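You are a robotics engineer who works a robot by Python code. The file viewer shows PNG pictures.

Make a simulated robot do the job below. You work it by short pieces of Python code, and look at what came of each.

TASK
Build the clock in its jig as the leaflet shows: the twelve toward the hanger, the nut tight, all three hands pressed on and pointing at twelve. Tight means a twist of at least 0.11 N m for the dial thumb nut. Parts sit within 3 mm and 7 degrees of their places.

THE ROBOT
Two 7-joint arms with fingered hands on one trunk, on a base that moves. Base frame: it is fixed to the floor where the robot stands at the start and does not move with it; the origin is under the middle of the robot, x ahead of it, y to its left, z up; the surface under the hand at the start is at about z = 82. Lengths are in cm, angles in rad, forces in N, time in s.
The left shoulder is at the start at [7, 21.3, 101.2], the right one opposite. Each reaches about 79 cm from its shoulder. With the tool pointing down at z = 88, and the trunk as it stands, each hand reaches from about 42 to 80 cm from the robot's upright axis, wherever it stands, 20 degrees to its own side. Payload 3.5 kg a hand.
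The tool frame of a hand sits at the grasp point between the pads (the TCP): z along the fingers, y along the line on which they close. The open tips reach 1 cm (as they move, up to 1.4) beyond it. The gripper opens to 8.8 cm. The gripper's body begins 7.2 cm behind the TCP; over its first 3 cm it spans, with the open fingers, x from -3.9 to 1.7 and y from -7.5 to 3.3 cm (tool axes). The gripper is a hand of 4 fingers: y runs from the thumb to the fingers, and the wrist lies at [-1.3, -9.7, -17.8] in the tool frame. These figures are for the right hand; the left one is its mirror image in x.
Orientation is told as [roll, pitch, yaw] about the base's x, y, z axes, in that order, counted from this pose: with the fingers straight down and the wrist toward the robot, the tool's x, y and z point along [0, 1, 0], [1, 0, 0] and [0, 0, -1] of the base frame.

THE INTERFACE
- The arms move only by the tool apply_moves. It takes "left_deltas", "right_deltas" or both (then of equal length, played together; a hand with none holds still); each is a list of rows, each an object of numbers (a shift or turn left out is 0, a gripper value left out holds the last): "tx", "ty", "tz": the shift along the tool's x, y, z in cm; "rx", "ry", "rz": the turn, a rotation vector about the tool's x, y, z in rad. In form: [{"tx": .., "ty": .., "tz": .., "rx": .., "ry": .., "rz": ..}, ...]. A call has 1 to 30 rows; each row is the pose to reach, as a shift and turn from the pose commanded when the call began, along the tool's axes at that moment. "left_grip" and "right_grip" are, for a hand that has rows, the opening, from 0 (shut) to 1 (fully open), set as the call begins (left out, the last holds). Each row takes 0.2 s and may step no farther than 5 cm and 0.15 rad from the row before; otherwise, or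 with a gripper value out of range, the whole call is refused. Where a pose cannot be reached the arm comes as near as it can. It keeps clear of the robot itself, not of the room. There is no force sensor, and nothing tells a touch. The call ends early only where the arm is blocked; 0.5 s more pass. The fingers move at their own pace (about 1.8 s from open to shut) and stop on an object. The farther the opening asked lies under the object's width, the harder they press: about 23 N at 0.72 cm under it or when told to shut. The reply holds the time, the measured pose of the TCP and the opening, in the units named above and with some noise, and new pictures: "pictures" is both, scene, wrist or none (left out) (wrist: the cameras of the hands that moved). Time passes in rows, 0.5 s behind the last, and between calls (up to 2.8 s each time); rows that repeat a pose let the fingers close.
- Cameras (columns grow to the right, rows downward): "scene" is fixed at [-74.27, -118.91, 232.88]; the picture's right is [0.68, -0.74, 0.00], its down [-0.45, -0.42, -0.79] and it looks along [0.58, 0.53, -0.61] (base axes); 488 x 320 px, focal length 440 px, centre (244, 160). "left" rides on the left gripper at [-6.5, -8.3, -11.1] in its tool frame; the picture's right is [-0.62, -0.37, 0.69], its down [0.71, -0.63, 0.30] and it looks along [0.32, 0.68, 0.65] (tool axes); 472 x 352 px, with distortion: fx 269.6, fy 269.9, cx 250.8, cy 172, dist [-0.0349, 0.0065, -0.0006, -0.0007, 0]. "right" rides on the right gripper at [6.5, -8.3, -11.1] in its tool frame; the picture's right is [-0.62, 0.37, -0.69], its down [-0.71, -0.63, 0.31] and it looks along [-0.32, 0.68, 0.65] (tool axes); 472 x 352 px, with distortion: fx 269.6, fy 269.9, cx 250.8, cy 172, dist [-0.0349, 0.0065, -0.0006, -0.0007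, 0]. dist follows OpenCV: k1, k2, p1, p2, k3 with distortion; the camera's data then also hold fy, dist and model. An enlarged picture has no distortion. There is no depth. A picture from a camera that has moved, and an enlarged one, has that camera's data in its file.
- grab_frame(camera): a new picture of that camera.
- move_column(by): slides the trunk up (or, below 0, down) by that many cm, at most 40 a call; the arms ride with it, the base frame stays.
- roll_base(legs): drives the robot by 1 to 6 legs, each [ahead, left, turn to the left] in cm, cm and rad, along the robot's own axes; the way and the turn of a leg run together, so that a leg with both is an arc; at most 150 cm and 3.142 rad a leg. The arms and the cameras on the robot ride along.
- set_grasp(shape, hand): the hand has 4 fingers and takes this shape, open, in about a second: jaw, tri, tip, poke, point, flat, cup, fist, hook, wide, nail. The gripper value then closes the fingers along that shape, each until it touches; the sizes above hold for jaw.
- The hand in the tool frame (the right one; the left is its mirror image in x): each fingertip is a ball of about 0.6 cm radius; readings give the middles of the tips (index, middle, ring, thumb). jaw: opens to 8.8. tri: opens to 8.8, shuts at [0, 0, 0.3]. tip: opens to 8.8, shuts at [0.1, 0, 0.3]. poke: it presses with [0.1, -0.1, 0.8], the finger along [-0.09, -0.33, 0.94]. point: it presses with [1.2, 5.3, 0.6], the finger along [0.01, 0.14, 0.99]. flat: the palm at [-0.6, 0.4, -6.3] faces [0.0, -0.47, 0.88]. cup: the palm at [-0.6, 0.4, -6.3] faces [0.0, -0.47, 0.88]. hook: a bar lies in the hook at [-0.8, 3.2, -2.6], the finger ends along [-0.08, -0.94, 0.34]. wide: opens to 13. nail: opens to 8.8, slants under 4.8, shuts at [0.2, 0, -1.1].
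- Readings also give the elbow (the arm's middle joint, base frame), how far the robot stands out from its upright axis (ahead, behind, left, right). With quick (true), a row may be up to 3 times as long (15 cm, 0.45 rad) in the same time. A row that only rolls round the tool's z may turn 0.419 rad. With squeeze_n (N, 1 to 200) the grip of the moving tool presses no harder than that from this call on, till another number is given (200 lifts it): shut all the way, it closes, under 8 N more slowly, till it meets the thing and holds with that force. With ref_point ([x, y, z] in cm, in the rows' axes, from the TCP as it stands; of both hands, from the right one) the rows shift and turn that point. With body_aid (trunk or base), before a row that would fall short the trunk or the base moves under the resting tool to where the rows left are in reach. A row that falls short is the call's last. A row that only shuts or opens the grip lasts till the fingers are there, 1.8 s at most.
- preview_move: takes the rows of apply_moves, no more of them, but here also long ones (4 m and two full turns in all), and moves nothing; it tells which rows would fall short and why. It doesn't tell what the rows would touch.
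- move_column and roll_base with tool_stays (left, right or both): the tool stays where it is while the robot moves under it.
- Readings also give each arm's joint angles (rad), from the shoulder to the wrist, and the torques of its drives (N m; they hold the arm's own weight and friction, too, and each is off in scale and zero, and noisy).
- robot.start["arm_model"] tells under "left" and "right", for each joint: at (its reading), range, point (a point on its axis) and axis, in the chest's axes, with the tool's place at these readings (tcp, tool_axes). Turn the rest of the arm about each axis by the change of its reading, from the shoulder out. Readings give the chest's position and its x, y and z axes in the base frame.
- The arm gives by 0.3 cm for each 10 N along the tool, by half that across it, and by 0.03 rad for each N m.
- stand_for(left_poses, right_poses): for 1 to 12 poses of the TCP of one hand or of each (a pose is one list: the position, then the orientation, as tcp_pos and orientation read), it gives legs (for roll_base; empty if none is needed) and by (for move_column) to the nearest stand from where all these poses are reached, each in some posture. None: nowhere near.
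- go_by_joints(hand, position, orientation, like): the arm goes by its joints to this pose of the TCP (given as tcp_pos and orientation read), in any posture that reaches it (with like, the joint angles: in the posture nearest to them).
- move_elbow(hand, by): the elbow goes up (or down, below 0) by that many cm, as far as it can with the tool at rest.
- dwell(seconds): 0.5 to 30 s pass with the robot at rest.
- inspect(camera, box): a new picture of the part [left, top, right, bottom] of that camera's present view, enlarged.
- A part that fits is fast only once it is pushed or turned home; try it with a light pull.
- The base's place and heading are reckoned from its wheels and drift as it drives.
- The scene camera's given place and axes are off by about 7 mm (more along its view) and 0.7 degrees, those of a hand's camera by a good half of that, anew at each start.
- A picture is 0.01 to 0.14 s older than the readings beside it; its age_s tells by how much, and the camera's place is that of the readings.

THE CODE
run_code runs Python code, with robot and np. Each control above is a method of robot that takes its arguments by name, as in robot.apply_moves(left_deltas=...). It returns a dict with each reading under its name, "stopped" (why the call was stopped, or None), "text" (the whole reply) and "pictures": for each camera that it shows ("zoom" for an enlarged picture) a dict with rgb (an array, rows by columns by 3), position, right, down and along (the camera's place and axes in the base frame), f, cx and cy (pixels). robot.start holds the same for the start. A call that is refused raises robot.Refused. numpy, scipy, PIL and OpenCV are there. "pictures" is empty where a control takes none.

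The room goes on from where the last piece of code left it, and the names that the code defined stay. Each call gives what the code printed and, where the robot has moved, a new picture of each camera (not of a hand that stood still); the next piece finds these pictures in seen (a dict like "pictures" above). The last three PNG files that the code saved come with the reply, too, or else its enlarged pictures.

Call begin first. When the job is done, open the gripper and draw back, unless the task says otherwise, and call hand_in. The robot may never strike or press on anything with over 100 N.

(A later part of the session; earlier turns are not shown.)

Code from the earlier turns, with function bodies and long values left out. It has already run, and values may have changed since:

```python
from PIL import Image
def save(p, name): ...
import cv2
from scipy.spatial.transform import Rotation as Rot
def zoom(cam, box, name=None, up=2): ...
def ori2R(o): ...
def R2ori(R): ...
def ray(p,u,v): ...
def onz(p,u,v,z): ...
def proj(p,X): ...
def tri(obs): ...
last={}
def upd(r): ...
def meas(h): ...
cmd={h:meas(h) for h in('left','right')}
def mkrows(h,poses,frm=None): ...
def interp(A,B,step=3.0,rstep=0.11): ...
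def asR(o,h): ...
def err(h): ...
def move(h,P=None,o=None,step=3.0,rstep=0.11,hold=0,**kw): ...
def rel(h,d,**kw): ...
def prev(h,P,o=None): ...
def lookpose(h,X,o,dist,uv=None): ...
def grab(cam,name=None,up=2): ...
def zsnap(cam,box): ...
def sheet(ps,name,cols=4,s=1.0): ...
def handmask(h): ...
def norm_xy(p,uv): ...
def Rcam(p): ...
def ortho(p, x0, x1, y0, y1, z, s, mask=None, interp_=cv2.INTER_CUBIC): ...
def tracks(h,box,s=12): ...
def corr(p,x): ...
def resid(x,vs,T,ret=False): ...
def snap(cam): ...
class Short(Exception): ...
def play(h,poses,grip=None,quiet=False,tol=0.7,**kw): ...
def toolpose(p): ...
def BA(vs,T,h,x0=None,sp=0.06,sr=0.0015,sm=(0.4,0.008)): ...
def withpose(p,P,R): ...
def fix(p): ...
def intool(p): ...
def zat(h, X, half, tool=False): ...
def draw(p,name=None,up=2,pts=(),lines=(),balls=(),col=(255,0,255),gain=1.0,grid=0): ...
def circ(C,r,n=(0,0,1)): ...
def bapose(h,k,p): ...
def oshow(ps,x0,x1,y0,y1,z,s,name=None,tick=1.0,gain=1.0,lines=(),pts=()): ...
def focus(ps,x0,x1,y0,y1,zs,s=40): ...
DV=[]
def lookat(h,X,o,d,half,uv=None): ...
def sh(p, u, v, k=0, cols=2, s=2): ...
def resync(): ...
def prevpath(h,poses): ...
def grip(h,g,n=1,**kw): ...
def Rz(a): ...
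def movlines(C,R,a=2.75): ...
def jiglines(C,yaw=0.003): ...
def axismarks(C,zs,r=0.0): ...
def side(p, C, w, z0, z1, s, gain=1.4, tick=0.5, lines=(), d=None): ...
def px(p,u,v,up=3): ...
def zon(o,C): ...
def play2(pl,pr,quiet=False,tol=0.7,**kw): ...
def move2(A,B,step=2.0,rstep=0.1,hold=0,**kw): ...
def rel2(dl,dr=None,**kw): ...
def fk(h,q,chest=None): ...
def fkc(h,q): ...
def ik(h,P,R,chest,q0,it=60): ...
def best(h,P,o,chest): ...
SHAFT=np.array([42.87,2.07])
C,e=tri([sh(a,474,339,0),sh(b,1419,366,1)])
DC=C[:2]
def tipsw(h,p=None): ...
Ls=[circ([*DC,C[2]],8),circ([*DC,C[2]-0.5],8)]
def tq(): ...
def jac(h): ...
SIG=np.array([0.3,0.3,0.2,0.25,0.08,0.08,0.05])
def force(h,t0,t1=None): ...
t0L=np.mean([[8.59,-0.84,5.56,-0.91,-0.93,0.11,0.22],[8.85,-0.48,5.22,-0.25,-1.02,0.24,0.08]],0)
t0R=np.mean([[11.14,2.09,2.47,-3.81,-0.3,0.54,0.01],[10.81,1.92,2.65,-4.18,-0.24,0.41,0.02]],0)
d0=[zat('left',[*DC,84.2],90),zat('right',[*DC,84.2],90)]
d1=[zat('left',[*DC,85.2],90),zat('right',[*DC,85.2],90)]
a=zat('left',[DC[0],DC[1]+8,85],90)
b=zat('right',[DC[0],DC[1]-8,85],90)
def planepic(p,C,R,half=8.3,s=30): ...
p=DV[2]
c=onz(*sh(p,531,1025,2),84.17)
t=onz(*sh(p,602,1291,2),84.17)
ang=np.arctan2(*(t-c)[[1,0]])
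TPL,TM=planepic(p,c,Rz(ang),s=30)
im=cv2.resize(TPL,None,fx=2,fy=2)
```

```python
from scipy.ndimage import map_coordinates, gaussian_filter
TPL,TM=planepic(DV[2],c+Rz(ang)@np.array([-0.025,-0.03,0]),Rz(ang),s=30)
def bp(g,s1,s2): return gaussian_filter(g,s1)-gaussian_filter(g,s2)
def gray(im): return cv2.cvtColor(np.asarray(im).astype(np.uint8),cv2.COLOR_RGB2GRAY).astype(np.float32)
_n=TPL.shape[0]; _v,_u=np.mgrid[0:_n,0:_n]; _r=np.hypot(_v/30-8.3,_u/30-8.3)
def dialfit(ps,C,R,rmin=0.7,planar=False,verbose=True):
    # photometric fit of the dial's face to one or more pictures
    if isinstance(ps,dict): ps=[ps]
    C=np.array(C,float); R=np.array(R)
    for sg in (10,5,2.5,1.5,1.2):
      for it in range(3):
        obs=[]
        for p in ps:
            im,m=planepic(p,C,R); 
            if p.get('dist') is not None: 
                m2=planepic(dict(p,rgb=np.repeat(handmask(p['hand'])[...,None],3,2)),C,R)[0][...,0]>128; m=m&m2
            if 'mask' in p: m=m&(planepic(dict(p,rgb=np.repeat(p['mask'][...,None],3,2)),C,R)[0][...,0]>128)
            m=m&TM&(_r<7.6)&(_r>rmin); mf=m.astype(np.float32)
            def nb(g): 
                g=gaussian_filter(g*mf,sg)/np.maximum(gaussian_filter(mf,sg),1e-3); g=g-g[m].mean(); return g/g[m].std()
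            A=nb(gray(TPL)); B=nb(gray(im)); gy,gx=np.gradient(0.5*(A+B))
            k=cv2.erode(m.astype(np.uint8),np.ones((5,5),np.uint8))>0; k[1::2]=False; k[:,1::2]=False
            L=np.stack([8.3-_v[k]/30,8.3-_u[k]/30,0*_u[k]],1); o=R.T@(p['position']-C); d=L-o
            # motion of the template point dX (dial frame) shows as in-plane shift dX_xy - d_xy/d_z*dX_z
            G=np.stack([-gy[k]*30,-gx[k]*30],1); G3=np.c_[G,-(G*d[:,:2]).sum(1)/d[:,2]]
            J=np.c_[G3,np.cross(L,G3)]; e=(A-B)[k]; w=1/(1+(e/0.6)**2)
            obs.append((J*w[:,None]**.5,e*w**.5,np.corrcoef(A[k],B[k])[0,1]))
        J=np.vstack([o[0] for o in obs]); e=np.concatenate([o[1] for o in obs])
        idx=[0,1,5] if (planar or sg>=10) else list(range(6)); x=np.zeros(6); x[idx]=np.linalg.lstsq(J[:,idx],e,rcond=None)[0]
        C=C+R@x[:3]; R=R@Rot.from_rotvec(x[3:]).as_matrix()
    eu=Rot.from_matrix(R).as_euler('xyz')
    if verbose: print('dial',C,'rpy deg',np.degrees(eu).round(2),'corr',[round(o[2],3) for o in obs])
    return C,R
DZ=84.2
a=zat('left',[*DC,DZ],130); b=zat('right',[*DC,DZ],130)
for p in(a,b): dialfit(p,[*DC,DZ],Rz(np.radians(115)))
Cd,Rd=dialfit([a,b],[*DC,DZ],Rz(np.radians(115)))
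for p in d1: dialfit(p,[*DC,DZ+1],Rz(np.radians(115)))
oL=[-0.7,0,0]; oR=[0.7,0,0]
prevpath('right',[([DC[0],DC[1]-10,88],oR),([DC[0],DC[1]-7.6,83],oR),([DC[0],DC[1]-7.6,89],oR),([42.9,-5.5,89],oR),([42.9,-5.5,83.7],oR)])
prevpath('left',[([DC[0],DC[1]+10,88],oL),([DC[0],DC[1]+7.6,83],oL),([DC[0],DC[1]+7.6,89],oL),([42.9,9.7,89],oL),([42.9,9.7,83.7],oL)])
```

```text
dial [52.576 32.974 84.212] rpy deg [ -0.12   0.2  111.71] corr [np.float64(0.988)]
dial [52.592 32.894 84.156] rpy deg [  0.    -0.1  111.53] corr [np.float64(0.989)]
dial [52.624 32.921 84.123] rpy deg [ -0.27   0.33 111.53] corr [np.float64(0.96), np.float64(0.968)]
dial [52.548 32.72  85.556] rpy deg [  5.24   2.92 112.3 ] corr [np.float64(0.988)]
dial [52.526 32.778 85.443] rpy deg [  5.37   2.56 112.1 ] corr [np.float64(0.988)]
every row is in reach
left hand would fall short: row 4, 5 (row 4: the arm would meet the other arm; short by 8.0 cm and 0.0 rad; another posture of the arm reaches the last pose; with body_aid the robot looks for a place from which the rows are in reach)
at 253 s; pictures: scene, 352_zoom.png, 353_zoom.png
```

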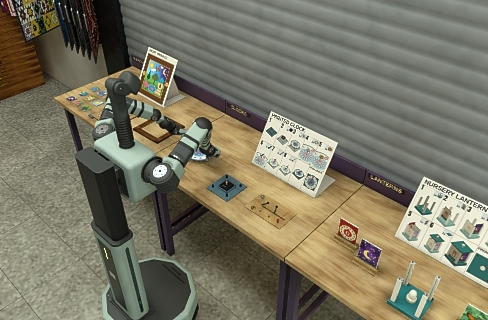

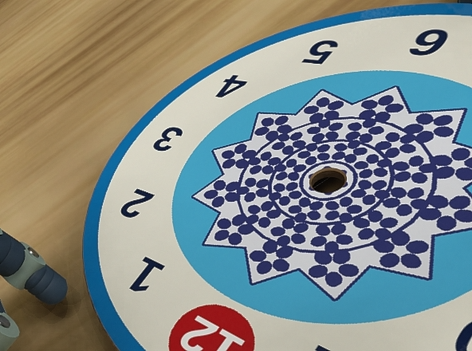

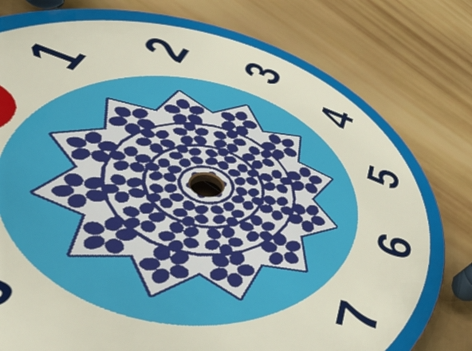

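```python
DC=np.array([52.59,32.93]); EL=np.array([-0.13,0.08,-0.08]); ER=np.array([-0.10,0.17,-0.03])
def pair(c,lat,z): return (np.array([c[0],c[1]+lat,z])-EL,oL),(np.array([c[0],c[1]-lat,z])-ER,oR)
ps=[pair(DC,10,88),pair(DC,7.6,83.1),pair(DC,7.6,89),pair(SHAFT,7.6,89),pair(SHAFT,7.6,83.7),pair(SHAFT,10,83.7)]
r=robot.preview_move(left_deltas=mkrows('left',[(p[0][0],ori2R(oL)) for p in ps]),right_deltas=mkrows('right',[(p[1][0],ori2R(oR)) for p in ps])); print(r['text'].split('\n')[:2])
rel2(np.array([0,0.8,3]),np.array([0,-0.8,3]),step=0.8,quiet=True)
move2(*pair(DC,9.6,87),left_grip=0.6,right_grip=0.6,squeeze_n=1,hold=2)
move2(*pair(DC,9.2,83.15),step=0.5,hold=2)
a=zat('left',[DC[0],DC[1]+8,84],100); b=zat('right',[DC[0],DC[1]-8,84],100)
print(tipsw('left',a)[[0,3]]-[*DC,84.18],tipsw('right',b)[[0,3]]-[*DC,84.18])
sheet([draw(a,gain=1.3),draw(b,gain=1.3)],'a.png',cols=2)
```

```text
['every row is in reach', 'left fingertips at the last pose, as now bent (base frame): [[45.7, 11.9, 83.4], [42.6, 15.1, 86.3], [42.3, 16.6, 85.8], [40.0, 11.8, 83.5]]']
left at [52.6, 42.57, 87.06] [-0.695, 0.002, -0.002] err [-0.12  0.12 -0.02] [ 0.005  0.002 -0.002] tips [0.04, 3.22, 0.31] [-0.07, -3.26, 0.27]
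right at [52.66, 23.25, 87.09] [0.698, -0.004, -0.003] err [-0.03  0.09  0.06] [-0.002 -0.004 -0.003] tips [-0.03, 3.28, 0.24] [0.05, -3.28, 0.14]
left at [52.54, 42.18, 83.16] [-0.694, 0.001, -0.003] err [-0.18  0.13 -0.07] [ 0.006  0.001 -0.003] tips [0.04, 3.22, 0.31] [-0.07, -3.26, 0.27]
right at [52.61, 23.79, 83.11] [0.698, -0.004, -0.003] err [-0.08  0.23 -0.07] [-0.002 -0.004 -0.003] tips [-0.03, 3.28, 0.24] [0.05, -3.28, 0.14]
[[ 3.237  9.083 -1.355]
 [-3.244  9.036 -1.249]] [[ 3.377 -8.969 -1.236]
 [-3.184 -8.956 -1.135]]
at 258 s; pictures: scene, right, left, a.png
```

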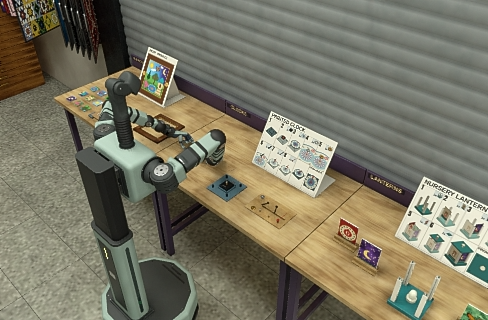

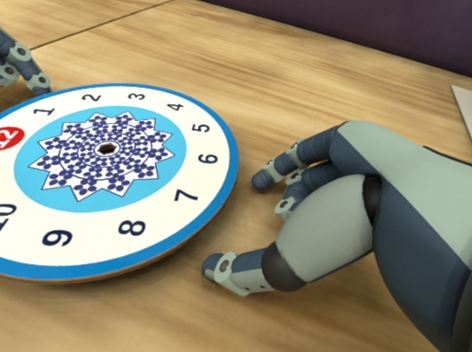

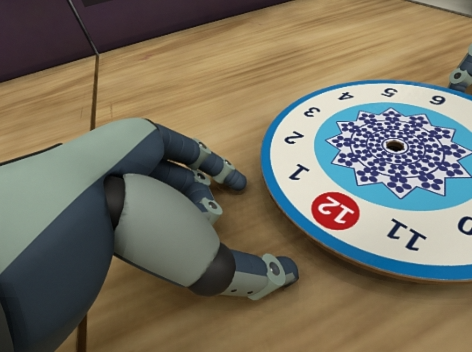

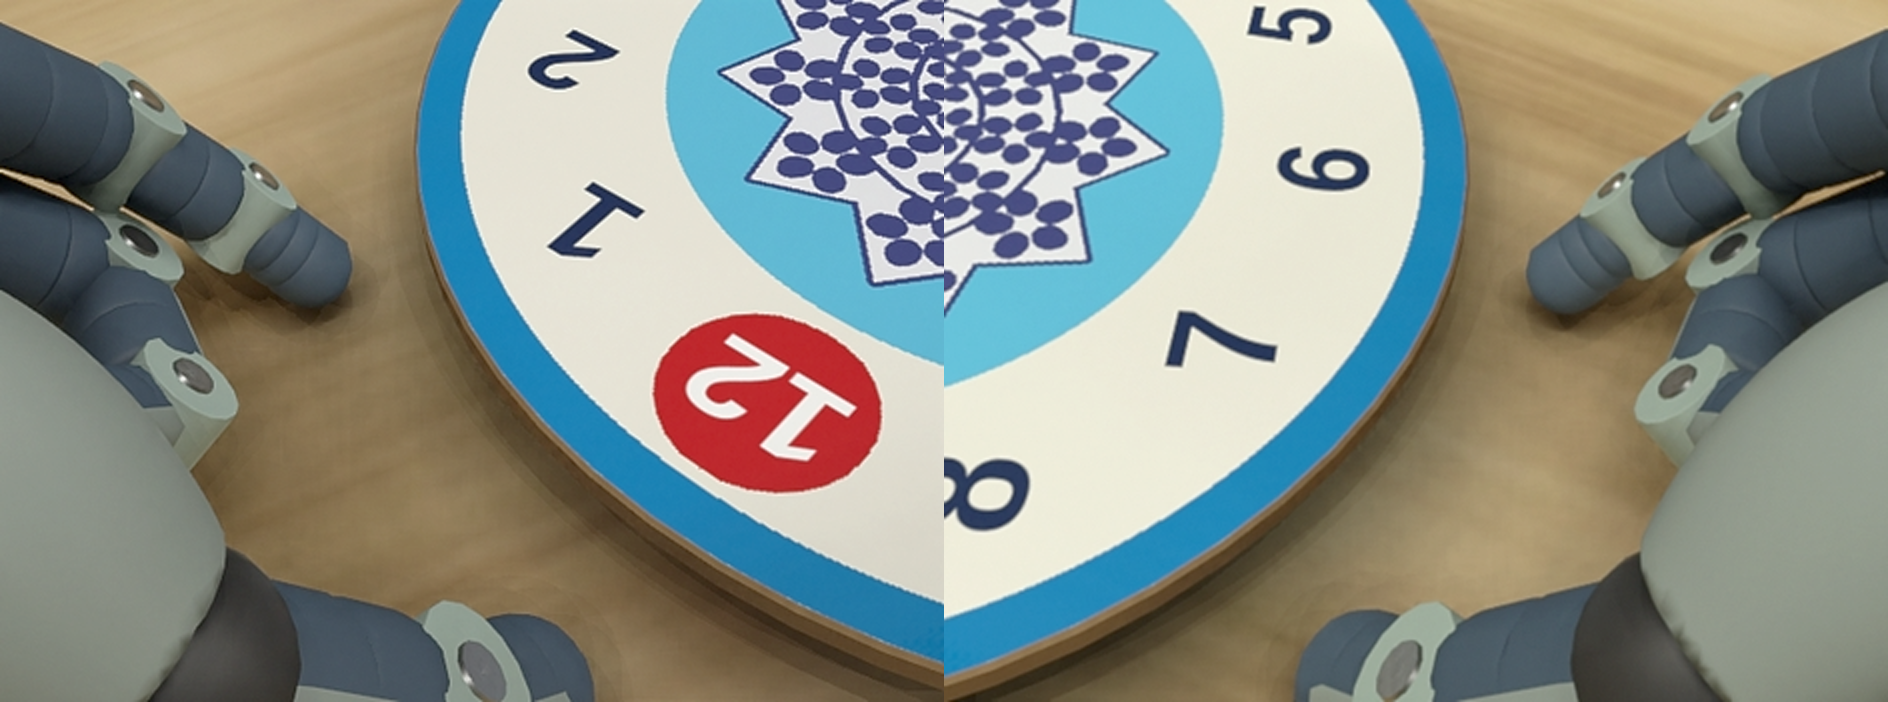

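```python
def dcheck(C,R,half=130):
    out=[]; pics=[]
    for h in('left','right'):
        p=zat(h,C,half); pics.append(p); C1,R1=dialfit(p,C,R); out.append((C1,R1))
        print('   ',h,'tips rel. dial',(tipsw(h,p)[[0,3]]-C1).round(2).tolist())
    return np.mean([o[0] for o in out],0),Rot.from_matrix([o[1] for o in out]).mean().as_matrix(),pics
Cd,Rd,pics=dcheck([*DC,84.18],Rd)
move2(*pair(DC,7.9,83.15),step=0.3,hold=1)
Cd,Rd,pics=dcheck(Cd,Rd)
move2(*pair(DC,7.62,83.15),step=0.1,hold=1)
Cd,Rd,pics=dcheck(Cd,Rd)
sheet([draw(p) for p in pics],'a.png',cols=2)
```

```text
dial [52.657 32.935 84.226] rpy deg [ -0.02   0.23 111.74] corr [np.float64(0.992)]
    left tips rel. dial [[3.17, 9.08, -1.4], [-3.31, 9.03, -1.3]]
dial [52.559 32.966 84.175] rpy deg [  0.02  -0.13 111.57] corr [np.float64(0.991)]
    right tips rel. dial [[3.41, -9.01, -1.23], [-3.15, -8.99, -1.13]]
left at [52.72, 40.88, 83.2] [-0.694, 0.001, -0.003] err [-0.    0.13 -0.03] [ 0.006  0.001 -0.003] tips [0.04, 3.22, 0.31] [-0.07, -3.26, 0.27]
right at [52.61, 25.04, 83.25] [0.698, -0.004, -0.003] err [-0.08  0.18  0.07] [-0.002 -0.004 -0.003] tips [-0.03, 3.28, 0.24] [0.05, -3.28, 0.14]
dial [52.614 32.912 84.276] rpy deg [  0.     0.25 111.69] corr [np.float64(0.991)]
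    left tips rel. dial [[3.28, 7.77, -1.4], [-3.2, 7.72, -1.3]]
dial [52.575 32.966 84.152] rpy deg [  0.04  -0.13 111.55] corr [np.float64(0.99)]
    right tips rel. dial [[3.27, -7.85, -1.22], [-3.29, -7.84, -1.11]]
left at [52.65, 40.51, 83.03] [-0.694, 0.001, -0.003] err [-0.07  0.04 -0.2 ] [ 0.006  0.001 -0.003] tips [0.04, 3.22, 0.31] [-0.07, -3.26, 0.27]
right at [52.65, 25.18, 83.19] [0.698, -0.004, -0.003] err [-0.04  0.04  0.01] [-0.002 -0.004 -0.003] tips [-0.03, 3.28, 0.24] [0.05, -3.28, 0.14]
dial [52.52  32.908 84.077] rpy deg [ -0.02   0.17 111.72] corr [np.float64(0.991)]
    left tips rel. dial [[3.29, 7.45, -1.37], [-3.19, 7.41, -1.26]]
dial [52.569 32.913 84.211] rpy deg [  0.07  -0.14 111.55] corr [np.float64(0.99)]
    right tips rel. dial [[3.35, -7.53, -1.21], [-3.21, -7.52, -1.1]]
at 260 s; pictures: scene, right, left, a.png
```

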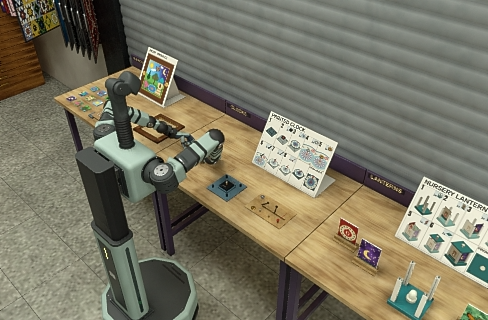

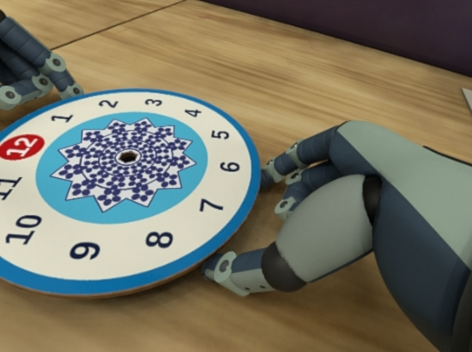

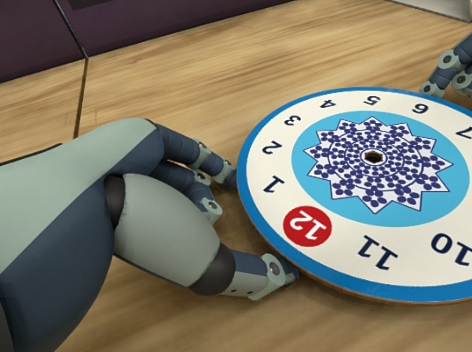

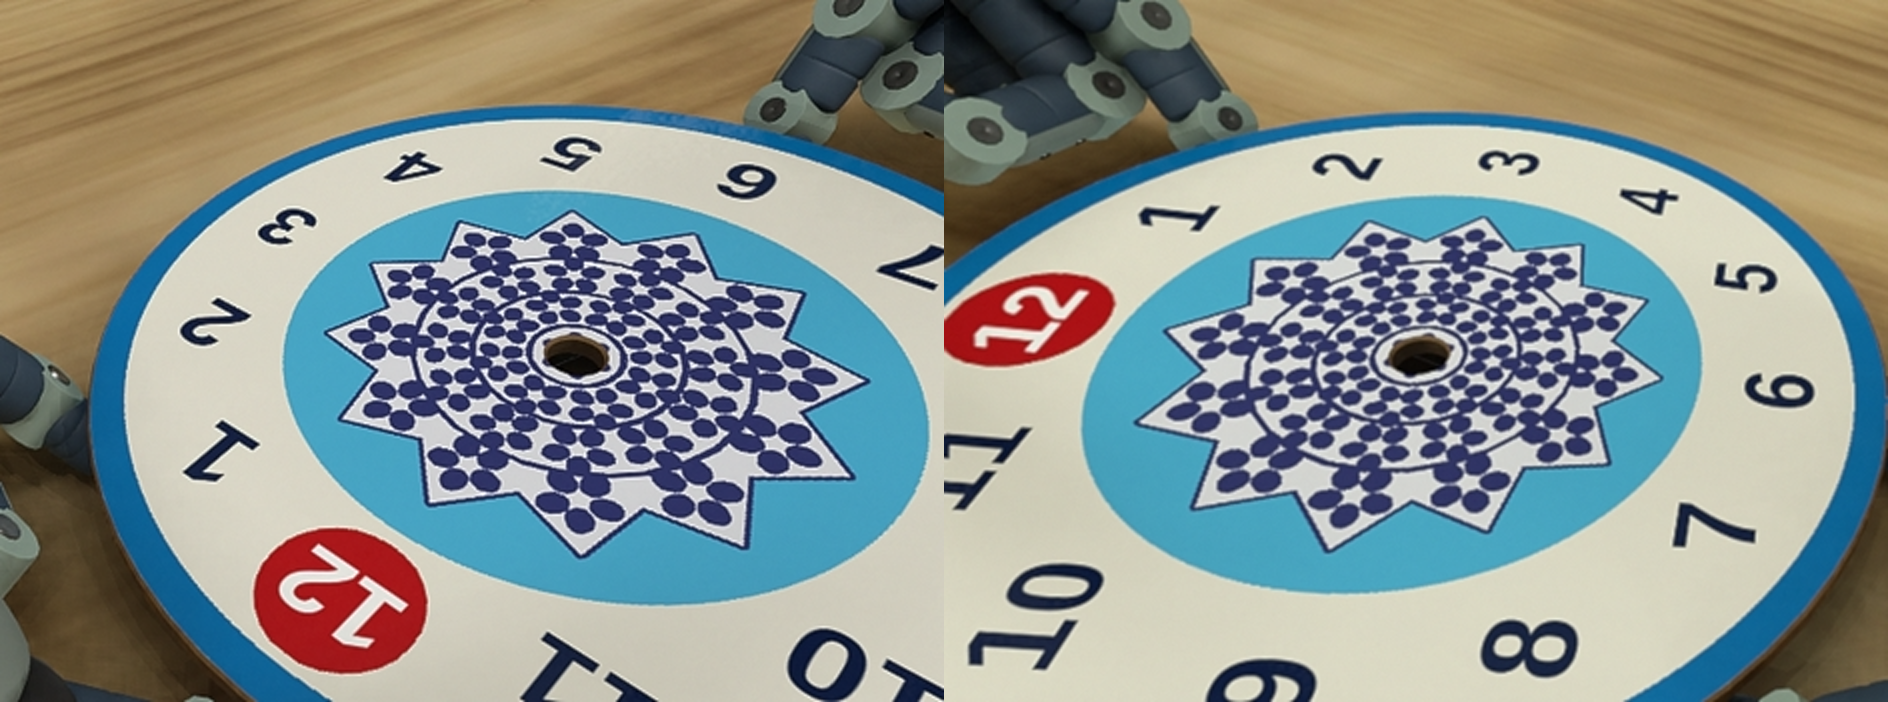

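```python
ER=ER+[0.03,0,0.12]
move2(*pair(DC,7.62,83.15),step=0.1,quiet=True)
move2(*pair(DC,7.47,83.15),step=0.08,hold=1)
Cd,Rd,pics=dcheck(Cd,Rd)
move2(*pair(DC,7.47,84.35),step=0.15,hold=2)
Cd,Rd,pics=dcheck(Cd+[0,0,1.1],Rd)
sheet([draw(p) for p in pics],'a.png',cols=2)
```

```text
left at [52.68, 40.5, 83.06] [-0.694, 0.001, -0.003] err [-0.04  0.18 -0.17] [ 0.006  0.001 -0.003] tips [0.04, 3.22, 0.31] [-0.07, -3.26, 0.27]
right at [52.7, 25.41, 83.04] [0.698, -0.004, -0.003] err [ 0.04  0.12 -0.02] [-0.002 -0.004 -0.003] tips [-0.03, 3.28, 0.24] [-0.01, -3.32, 0.33]
dial [52.668 32.945 84.155] rpy deg [ -0.     0.23 111.73] corr [np.float64(0.991)]
    left tips rel. dial [[3.21, 7.37, -1.38], [-3.27, 7.32, -1.27]]
dial [52.66  33.001 84.201] rpy deg [  0.06  -0.14 111.56] corr [np.float64(0.99)]
    right tips rel. dial [[3.29, -7.45, -1.32], [-3.31, -7.36, -1.39]]
left at [52.67, 40.36, 84.38] [-0.694, 0.001, -0.003] err [-0.05  0.04 -0.05] [ 0.006  0.001 -0.003] tips [0.04, 3.22, 0.31] [-0.07, -3.26, 0.27]
right at [52.57, 25.54, 84.29] [0.698, -0.004, -0.003] err [-0.09  0.25  0.03] [-0.002 -0.004 -0.003] tips [-0.02, 3.18, 0.4] [-0.02, -3.31, 0.26]
dial [52.604 32.855 85.32 ] rpy deg [  0.27   0.09 111.57] corr [np.float64(0.991)]
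    left tips rel. dial [[3.25, 7.37, -1.27], [-3.23, 7.32, -1.16]]
dial [52.599 32.968 85.314] rpy deg [  0.31  -0.29 111.42] corr [np.float64(0.989)]
    right tips rel. dial [[3.18, -7.2, -1.36], [-3.31, -7.27, -1.28]]
at 264 s; pictures: scene, right, left, a.png
```

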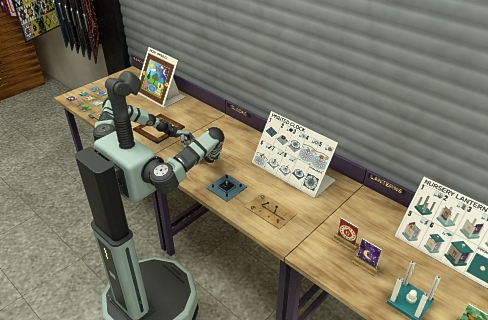

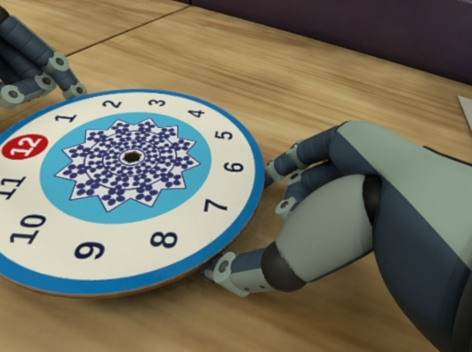

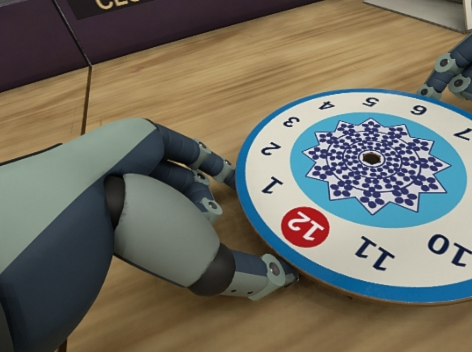

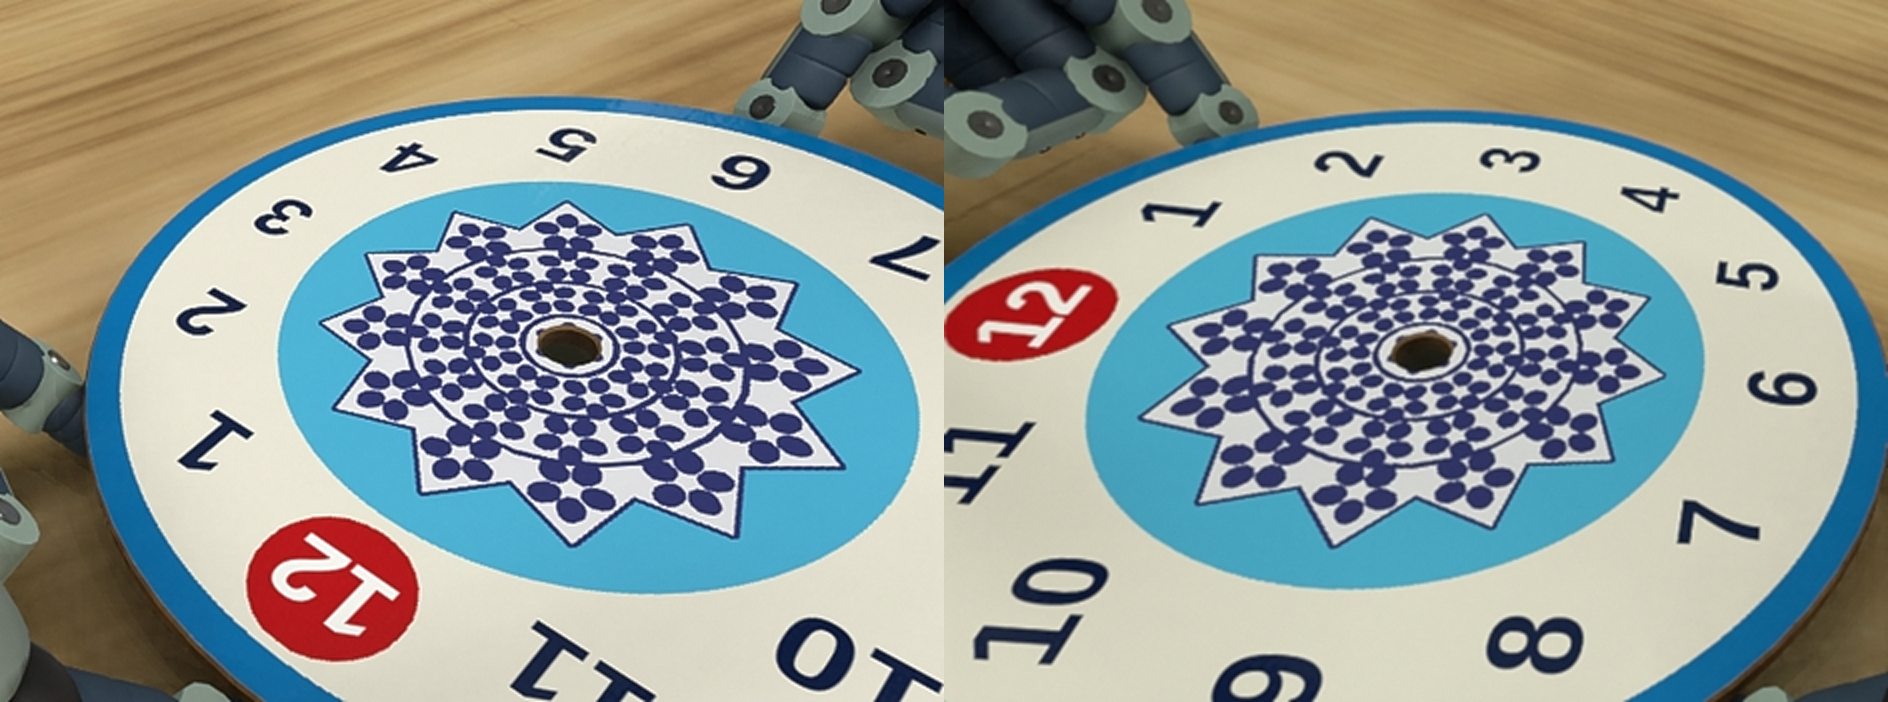

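```python
def smooth2(d,n,hold=1,**kw):
    d=np.array(d,float); s=np.arange(1,n+1)/n; s=list(s*s*(3-2*s))+[1]*hold
    return play2([(cmd['left'][0]+d*k,cmd['left'][1]) for k in s],[(cmd['right'][0]+d*k,cmd['right'][1]) for k in s],**kw)
smooth2([0,0,5.65],12)
Cd,Rd,pics=dcheck(Cd+[0,0,5.65],Rd)
half=np.r_[SHAFT-Cd[:2],0]/2
smooth2(half,22)
Cd,Rd,pics=dcheck(Cd+half,Rd)
```

```text
left at [52.59, 40.46, 90.0] [-0.694, 0.001, -0.003] err [-0.13  0.14 -0.08] [ 0.006  0.001 -0.003] tips [0.06, 3.2, 0.35] [-0.07, -3.26, 0.27]
right at [52.69, 25.21, 89.94] [0.698, -0.004, -0.005] err [ 0.03 -0.08  0.03] [-0.002 -0.004 -0.005] tips [-0.02, 3.18, 0.4] [-0.02, -3.31, 0.26]
dial [52.533 32.863 90.957] rpy deg [  0.57   0.22 111.53] corr [np.float64(0.992)]
    left tips rel. dial [[3.22, 7.38, -1.32], [-3.24, 7.34, -1.17]]
dial [52.566 32.799 90.939] rpy deg [  0.56  -0.18 111.33] corr [np.float64(0.989)]
    right tips rel. dial [[3.2, -7.26, -1.29], [-3.29, -7.33, -1.21]]
left at [47.92, 24.82, 90.0] [-0.694, 0.001, -0.003] err [ 0.04 -0.12 -0.08] [ 0.006  0.001 -0.003] tips [-0.05, 3.16, 0.29] [-0.07, -3.26, 0.27]
right at [47.93, 9.94, 89.82] [0.7, -0.002, 0.0] err [ 0.11  0.03 -0.09] [ 0.    -0.002  0.   ] tips [-0.02, 3.18, 0.4] [0.1, -3.46, 0.22]
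dial [47.796 17.284 91.004] rpy deg [  0.46   0.47 111.79] corr [np.float64(0.991)]
    left tips rel. dial [[3.2, 7.33, -1.27], [-3.22, 7.34, -1.24]]
dial [47.799 17.344 90.876] rpy deg [  0.56   0.14 111.73] corr [np.float64(0.989)]
    right tips rel. dial [[3.27, -7.11, -1.37], [-3.37, -7.12, -1.17]]
at 272 s; pictures: scene, right, left, 383_zoom.png, 385_zoom.png, 386_zoom.png
```

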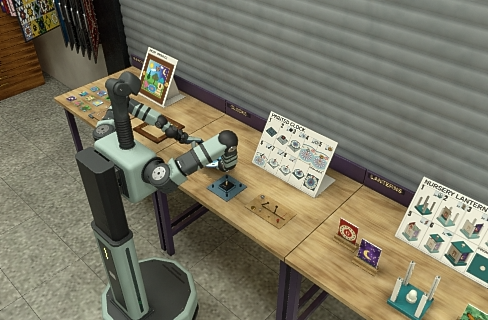

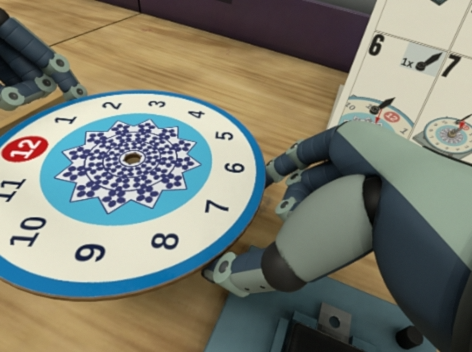

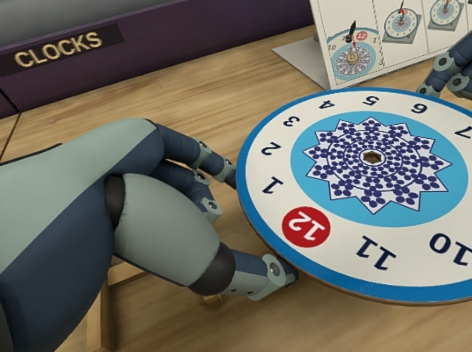

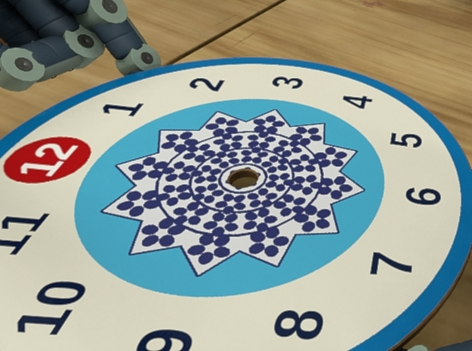

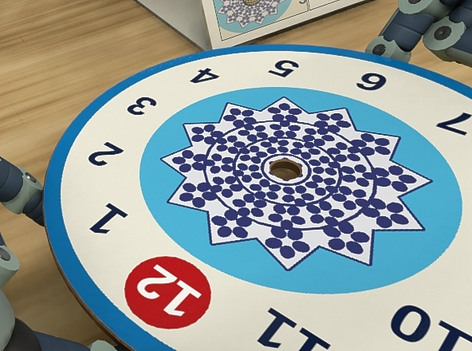

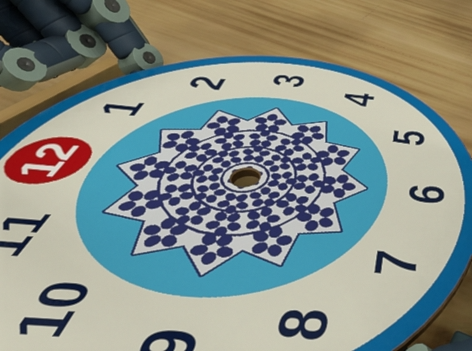

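```python
d=np.r_[SHAFT-Cd[:2],0]; smooth2(d,22,quiet=True)
Cd,Rd,pics=dcheck(Cd+d,Rd); C1=Cd.copy()
smooth2([0,0,-1.2],5,quiet=True); Cd,Rd,pics=dcheck(Cd+[0,0,-1.2],Rd); C2=Cd.copy()
smooth2([0,0,-1.0],5,quiet=True); Cd,Rd,pics=dcheck(Cd+[0,0,-1.0],Rd)
print(np.mean([C1,C2,Cd],0)[:2]-SHAFT)
a=zat('left',Cd,40); b=zat('right',Cd,40)
sheet([draw(a,gain=1.3),draw(b,gain=1.3)],'a.png',cols=2)
```

```text
dial [42.869  2.141 91.02 ] rpy deg [  0.77   1.14 111.25] corr [np.float64(0.992)]
    left tips rel. dial [[3.36, 7.37, -1.35], [-3.18, 7.36, -1.29]]
dial [42.72   2.227 90.992] rpy deg [  0.86   0.83 111.12] corr [np.float64(0.99)]
    right tips rel. dial [[3.18, -7.12, -1.28], [-3.46, -7.13, -1.09]]
dial [42.814  2.106 89.79 ] rpy deg [  0.62   0.47 111.47] corr [np.float64(0.993)]
    left tips rel. dial [[3.34, 7.37, -1.29], [-3.2, 7.36, -1.23]]
dial [42.844  2.267 89.739] rpy deg [  0.74   0.12 111.35] corr [np.float64(0.99)]
    right tips rel. dial [[3.21, -7.09, -1.38], [-3.43, -7.1, -1.19]]
dial [42.877  2.17  88.725] rpy deg [  0.48   0.49 111.39] corr [np.float64(0.992)]
    left tips rel. dial [[3.37, 7.4, -1.22], [-3.27, 7.5, -1.11]]
dial [42.783  2.194 88.731] rpy deg [  0.62   0.16 111.28] corr [np.float64(0.99)]
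    right tips rel. dial [[3.22, -7.17, -1.32], [-3.42, -7.18, -1.13]]
[-0.052  0.114]
at 281 s; pictures: scene, right, left, a.png
```

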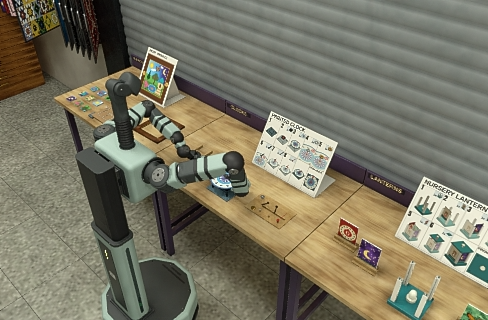

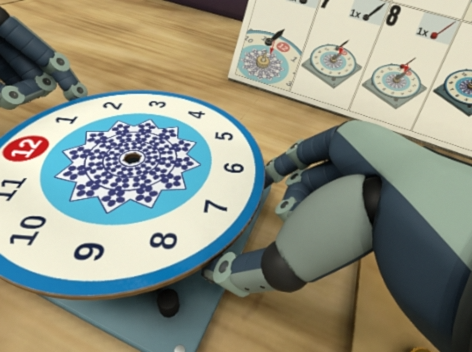

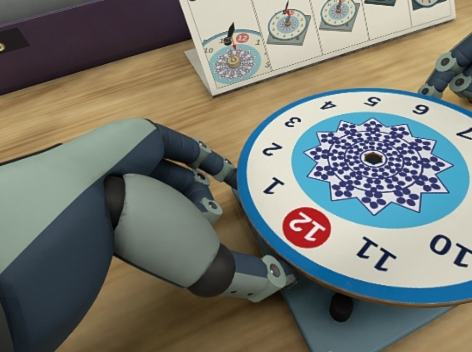

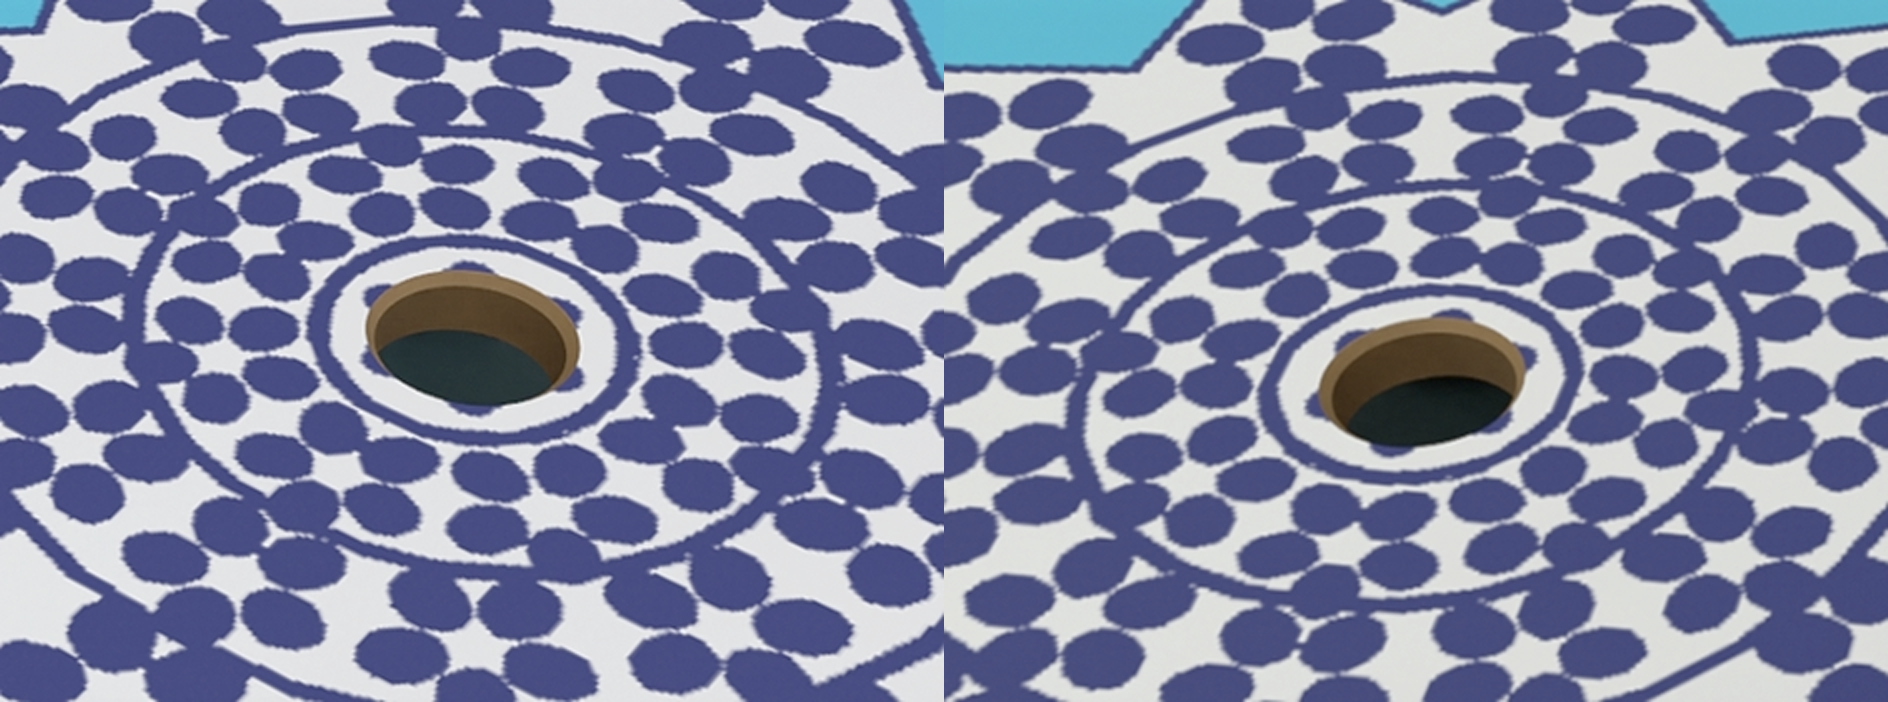

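```python
smooth2([0.05,-0.11,0],2,quiet=True)
smooth2([0,0,-1.3],8,quiet=True); Cd,Rd,pics=dcheck(Cd+[0.05,-0.11,-1.3],Rd)
a=zat('left',Cd,40); b=zat('right',Cd,40)
sheet([draw(a,gain=1.3),draw(b,gain=1.3)],'a.png',cols=2)
```

```text
dial [42.803  2.102 87.462] rpy deg [  0.72   0.62 111.11] corr [np.float64(0.992)]
    left tips rel. dial [[3.28, 7.32, -1.27], [-3.24, 7.45, -1.16]]
dial [42.833  2.149 87.442] rpy deg [  0.85   0.34 111.05] corr [np.float64(0.99)]
    right tips rel. dial [[3.19, -7.07, -1.37], [-3.45, -7.08, -1.17]]
at 284 s; pictures: scene, right, left, a.png
```

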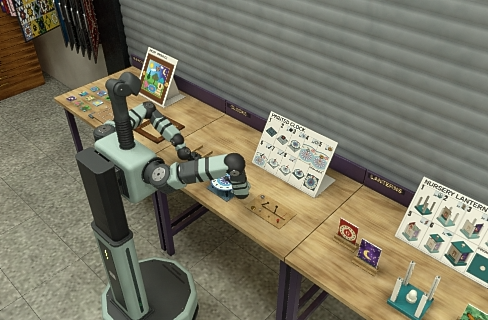

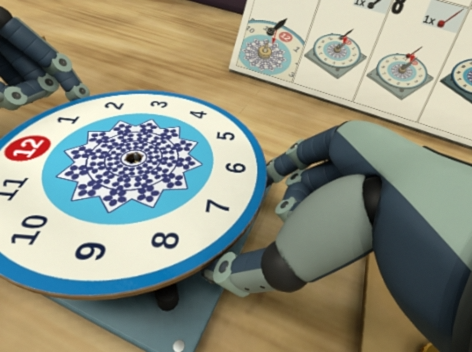

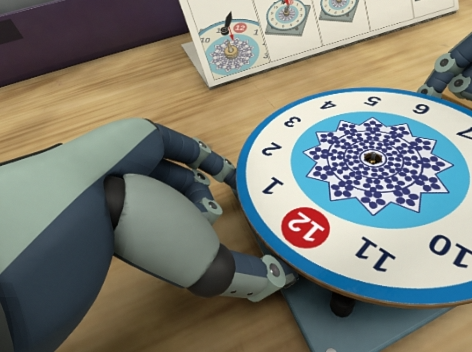

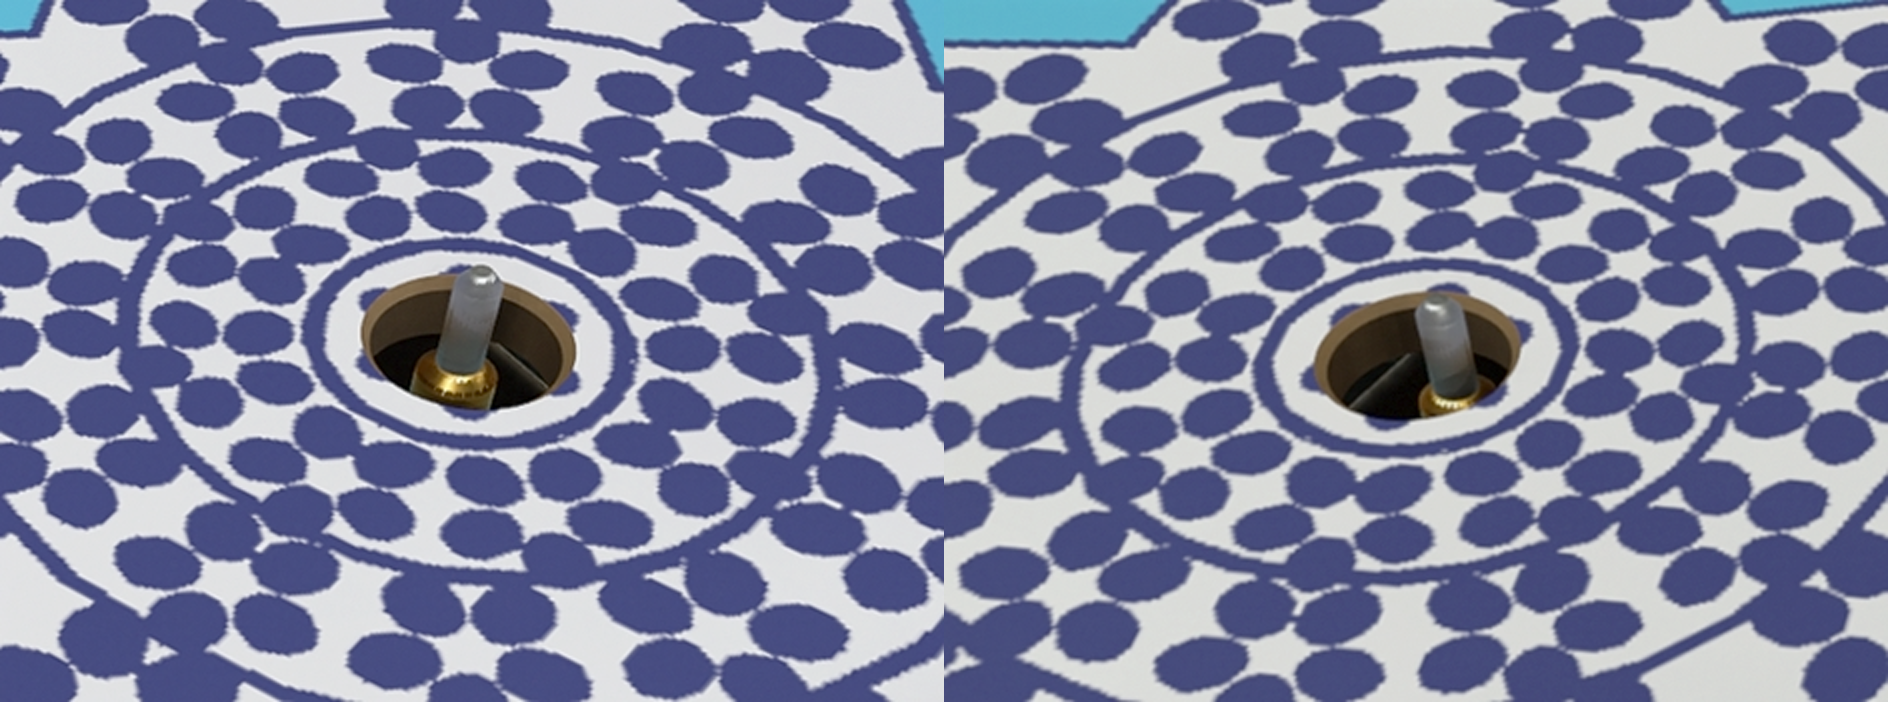

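```python
pt,e1=tri([sh(a,481,277,0),sh(b,1436,306,1)]); hc,e2=tri([sh(a,468,341,0),sh(b,1418,355,1)]); print(pt,hc,e1,e2,pt-hc)
off=(pt-hc)[:2]
smooth2([*off,0],2,quiet=True)
smooth2([0,0,-1.2],8,quiet=True); Cd,Rd,pics=dcheck(Cd+[*off,-1.2],Rd)
a=zat('left',Cd+[0,0,0.5],40); b=zat('right',Cd+[0,0,0.5],40)
sheet([draw(a,gain=1.3),draw(b,gain=1.3)],'a.png',cols=2)
```

```text
[42.887  2.013 87.766] [42.785  2.104 87.467] [0.009, 0.009] [0.011, 0.011] [ 0.102 -0.091  0.299]
dial [42.962  1.977 86.282] rpy deg [  0.57   0.24 112.  ] corr [np.float64(0.99)]
    left tips rel. dial [[3.27, 7.44, -1.23], [-3.26, 7.47, -1.22]]
dial [42.941  2.    86.299] rpy deg [  0.71  -0.13 111.93] corr [np.float64(0.989)]
    right tips rel. dial [[3.29, -7.12, -1.41], [-3.35, -7.13, -1.21]]
at 287 s; pictures: scene, right, left, a.png
```

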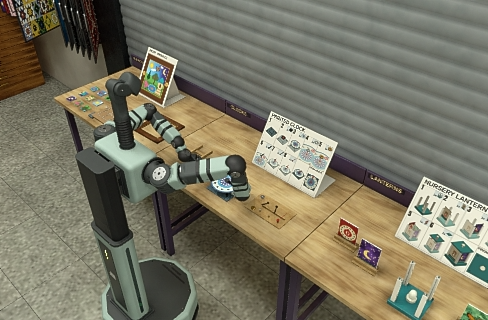

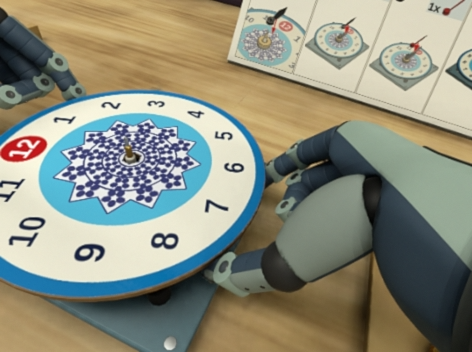

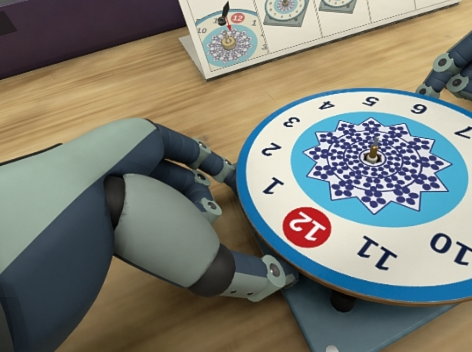

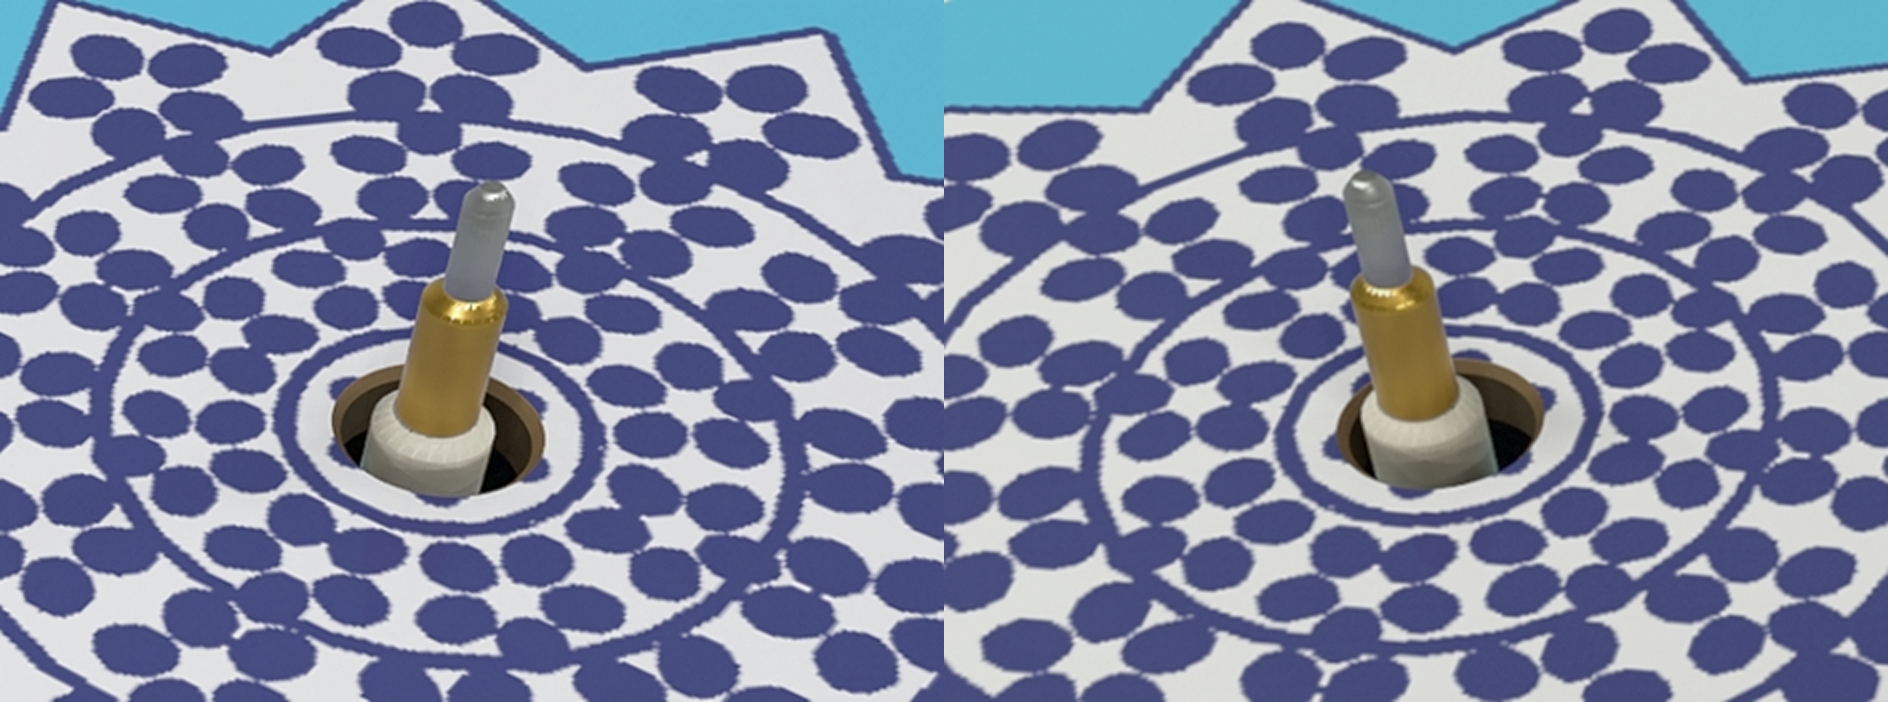

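```python
pt,e1=tri([sh(a,490,195,0),sh(b,1367,184,1)]); hc,e2=tri([sh(a,438,430,0),sh(b,1442,422,1)]); print(pt,hc,e1,e2,pt-hc)
off=(pt-hc)[:2]
smooth2([*off,0],2,quiet=True)
smooth2([0,0,-0.8],8,quiet=True); Cd,Rd,pics=dcheck(Cd+[*off,-0.8],Rd)
if Cd[2]<85.65:
    smooth2([0,0,-0.9],8,quiet=True); Cd,Rd,pics=dcheck([Cd[0],Cd[1],84.9],Rd)
a=zat('left',Cd+[0,0,1.2],45); b=zat('right',Cd+[0,0,1.2],45)
sheet([draw(a,gain=1.3),draw(b,gain=1.3)],'a.png',cols=2); print(cmd['left'][0],cmd['right'][0])
```

```text
[42.914  2.063 87.812] [42.931  1.988 86.288] [0.005, 0.005] [0.006, 0.006] [-0.017  0.075  1.524]
dial [42.925  2.046 85.562] rpy deg [  0.64   0.65 111.77] corr [np.float64(0.986)]
    left tips rel. dial [[3.3, 7.42, -1.26], [-3.23, 7.45, -1.24]]
dial [42.82   2.118 85.498] rpy deg [  0.74   0.26 111.75] corr [np.float64(0.986)]
    right tips rel. dial [[3.27, -7.1, -1.36], [-3.37, -7.12, -1.16]]
dial [42.854  1.989 84.801] rpy deg [  0.61   0.63 111.44] corr [np.float64(0.984)]
    left tips rel. dial [[3.29, 7.47, -1.34], [-3.2, 7.45, -1.16]]
dial [42.865  2.101 84.819] rpy deg [  0.57   0.33 111.37] corr [np.float64(0.984)]
    right tips rel. dial [[3.23, -7.14, -1.38], [-3.3, -7.19, -1.23]]
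[43.087  9.569 83.68 ] [43.027 -5.461 83.51 ]
at 292 s; pictures: scene, right, left, a.png
```

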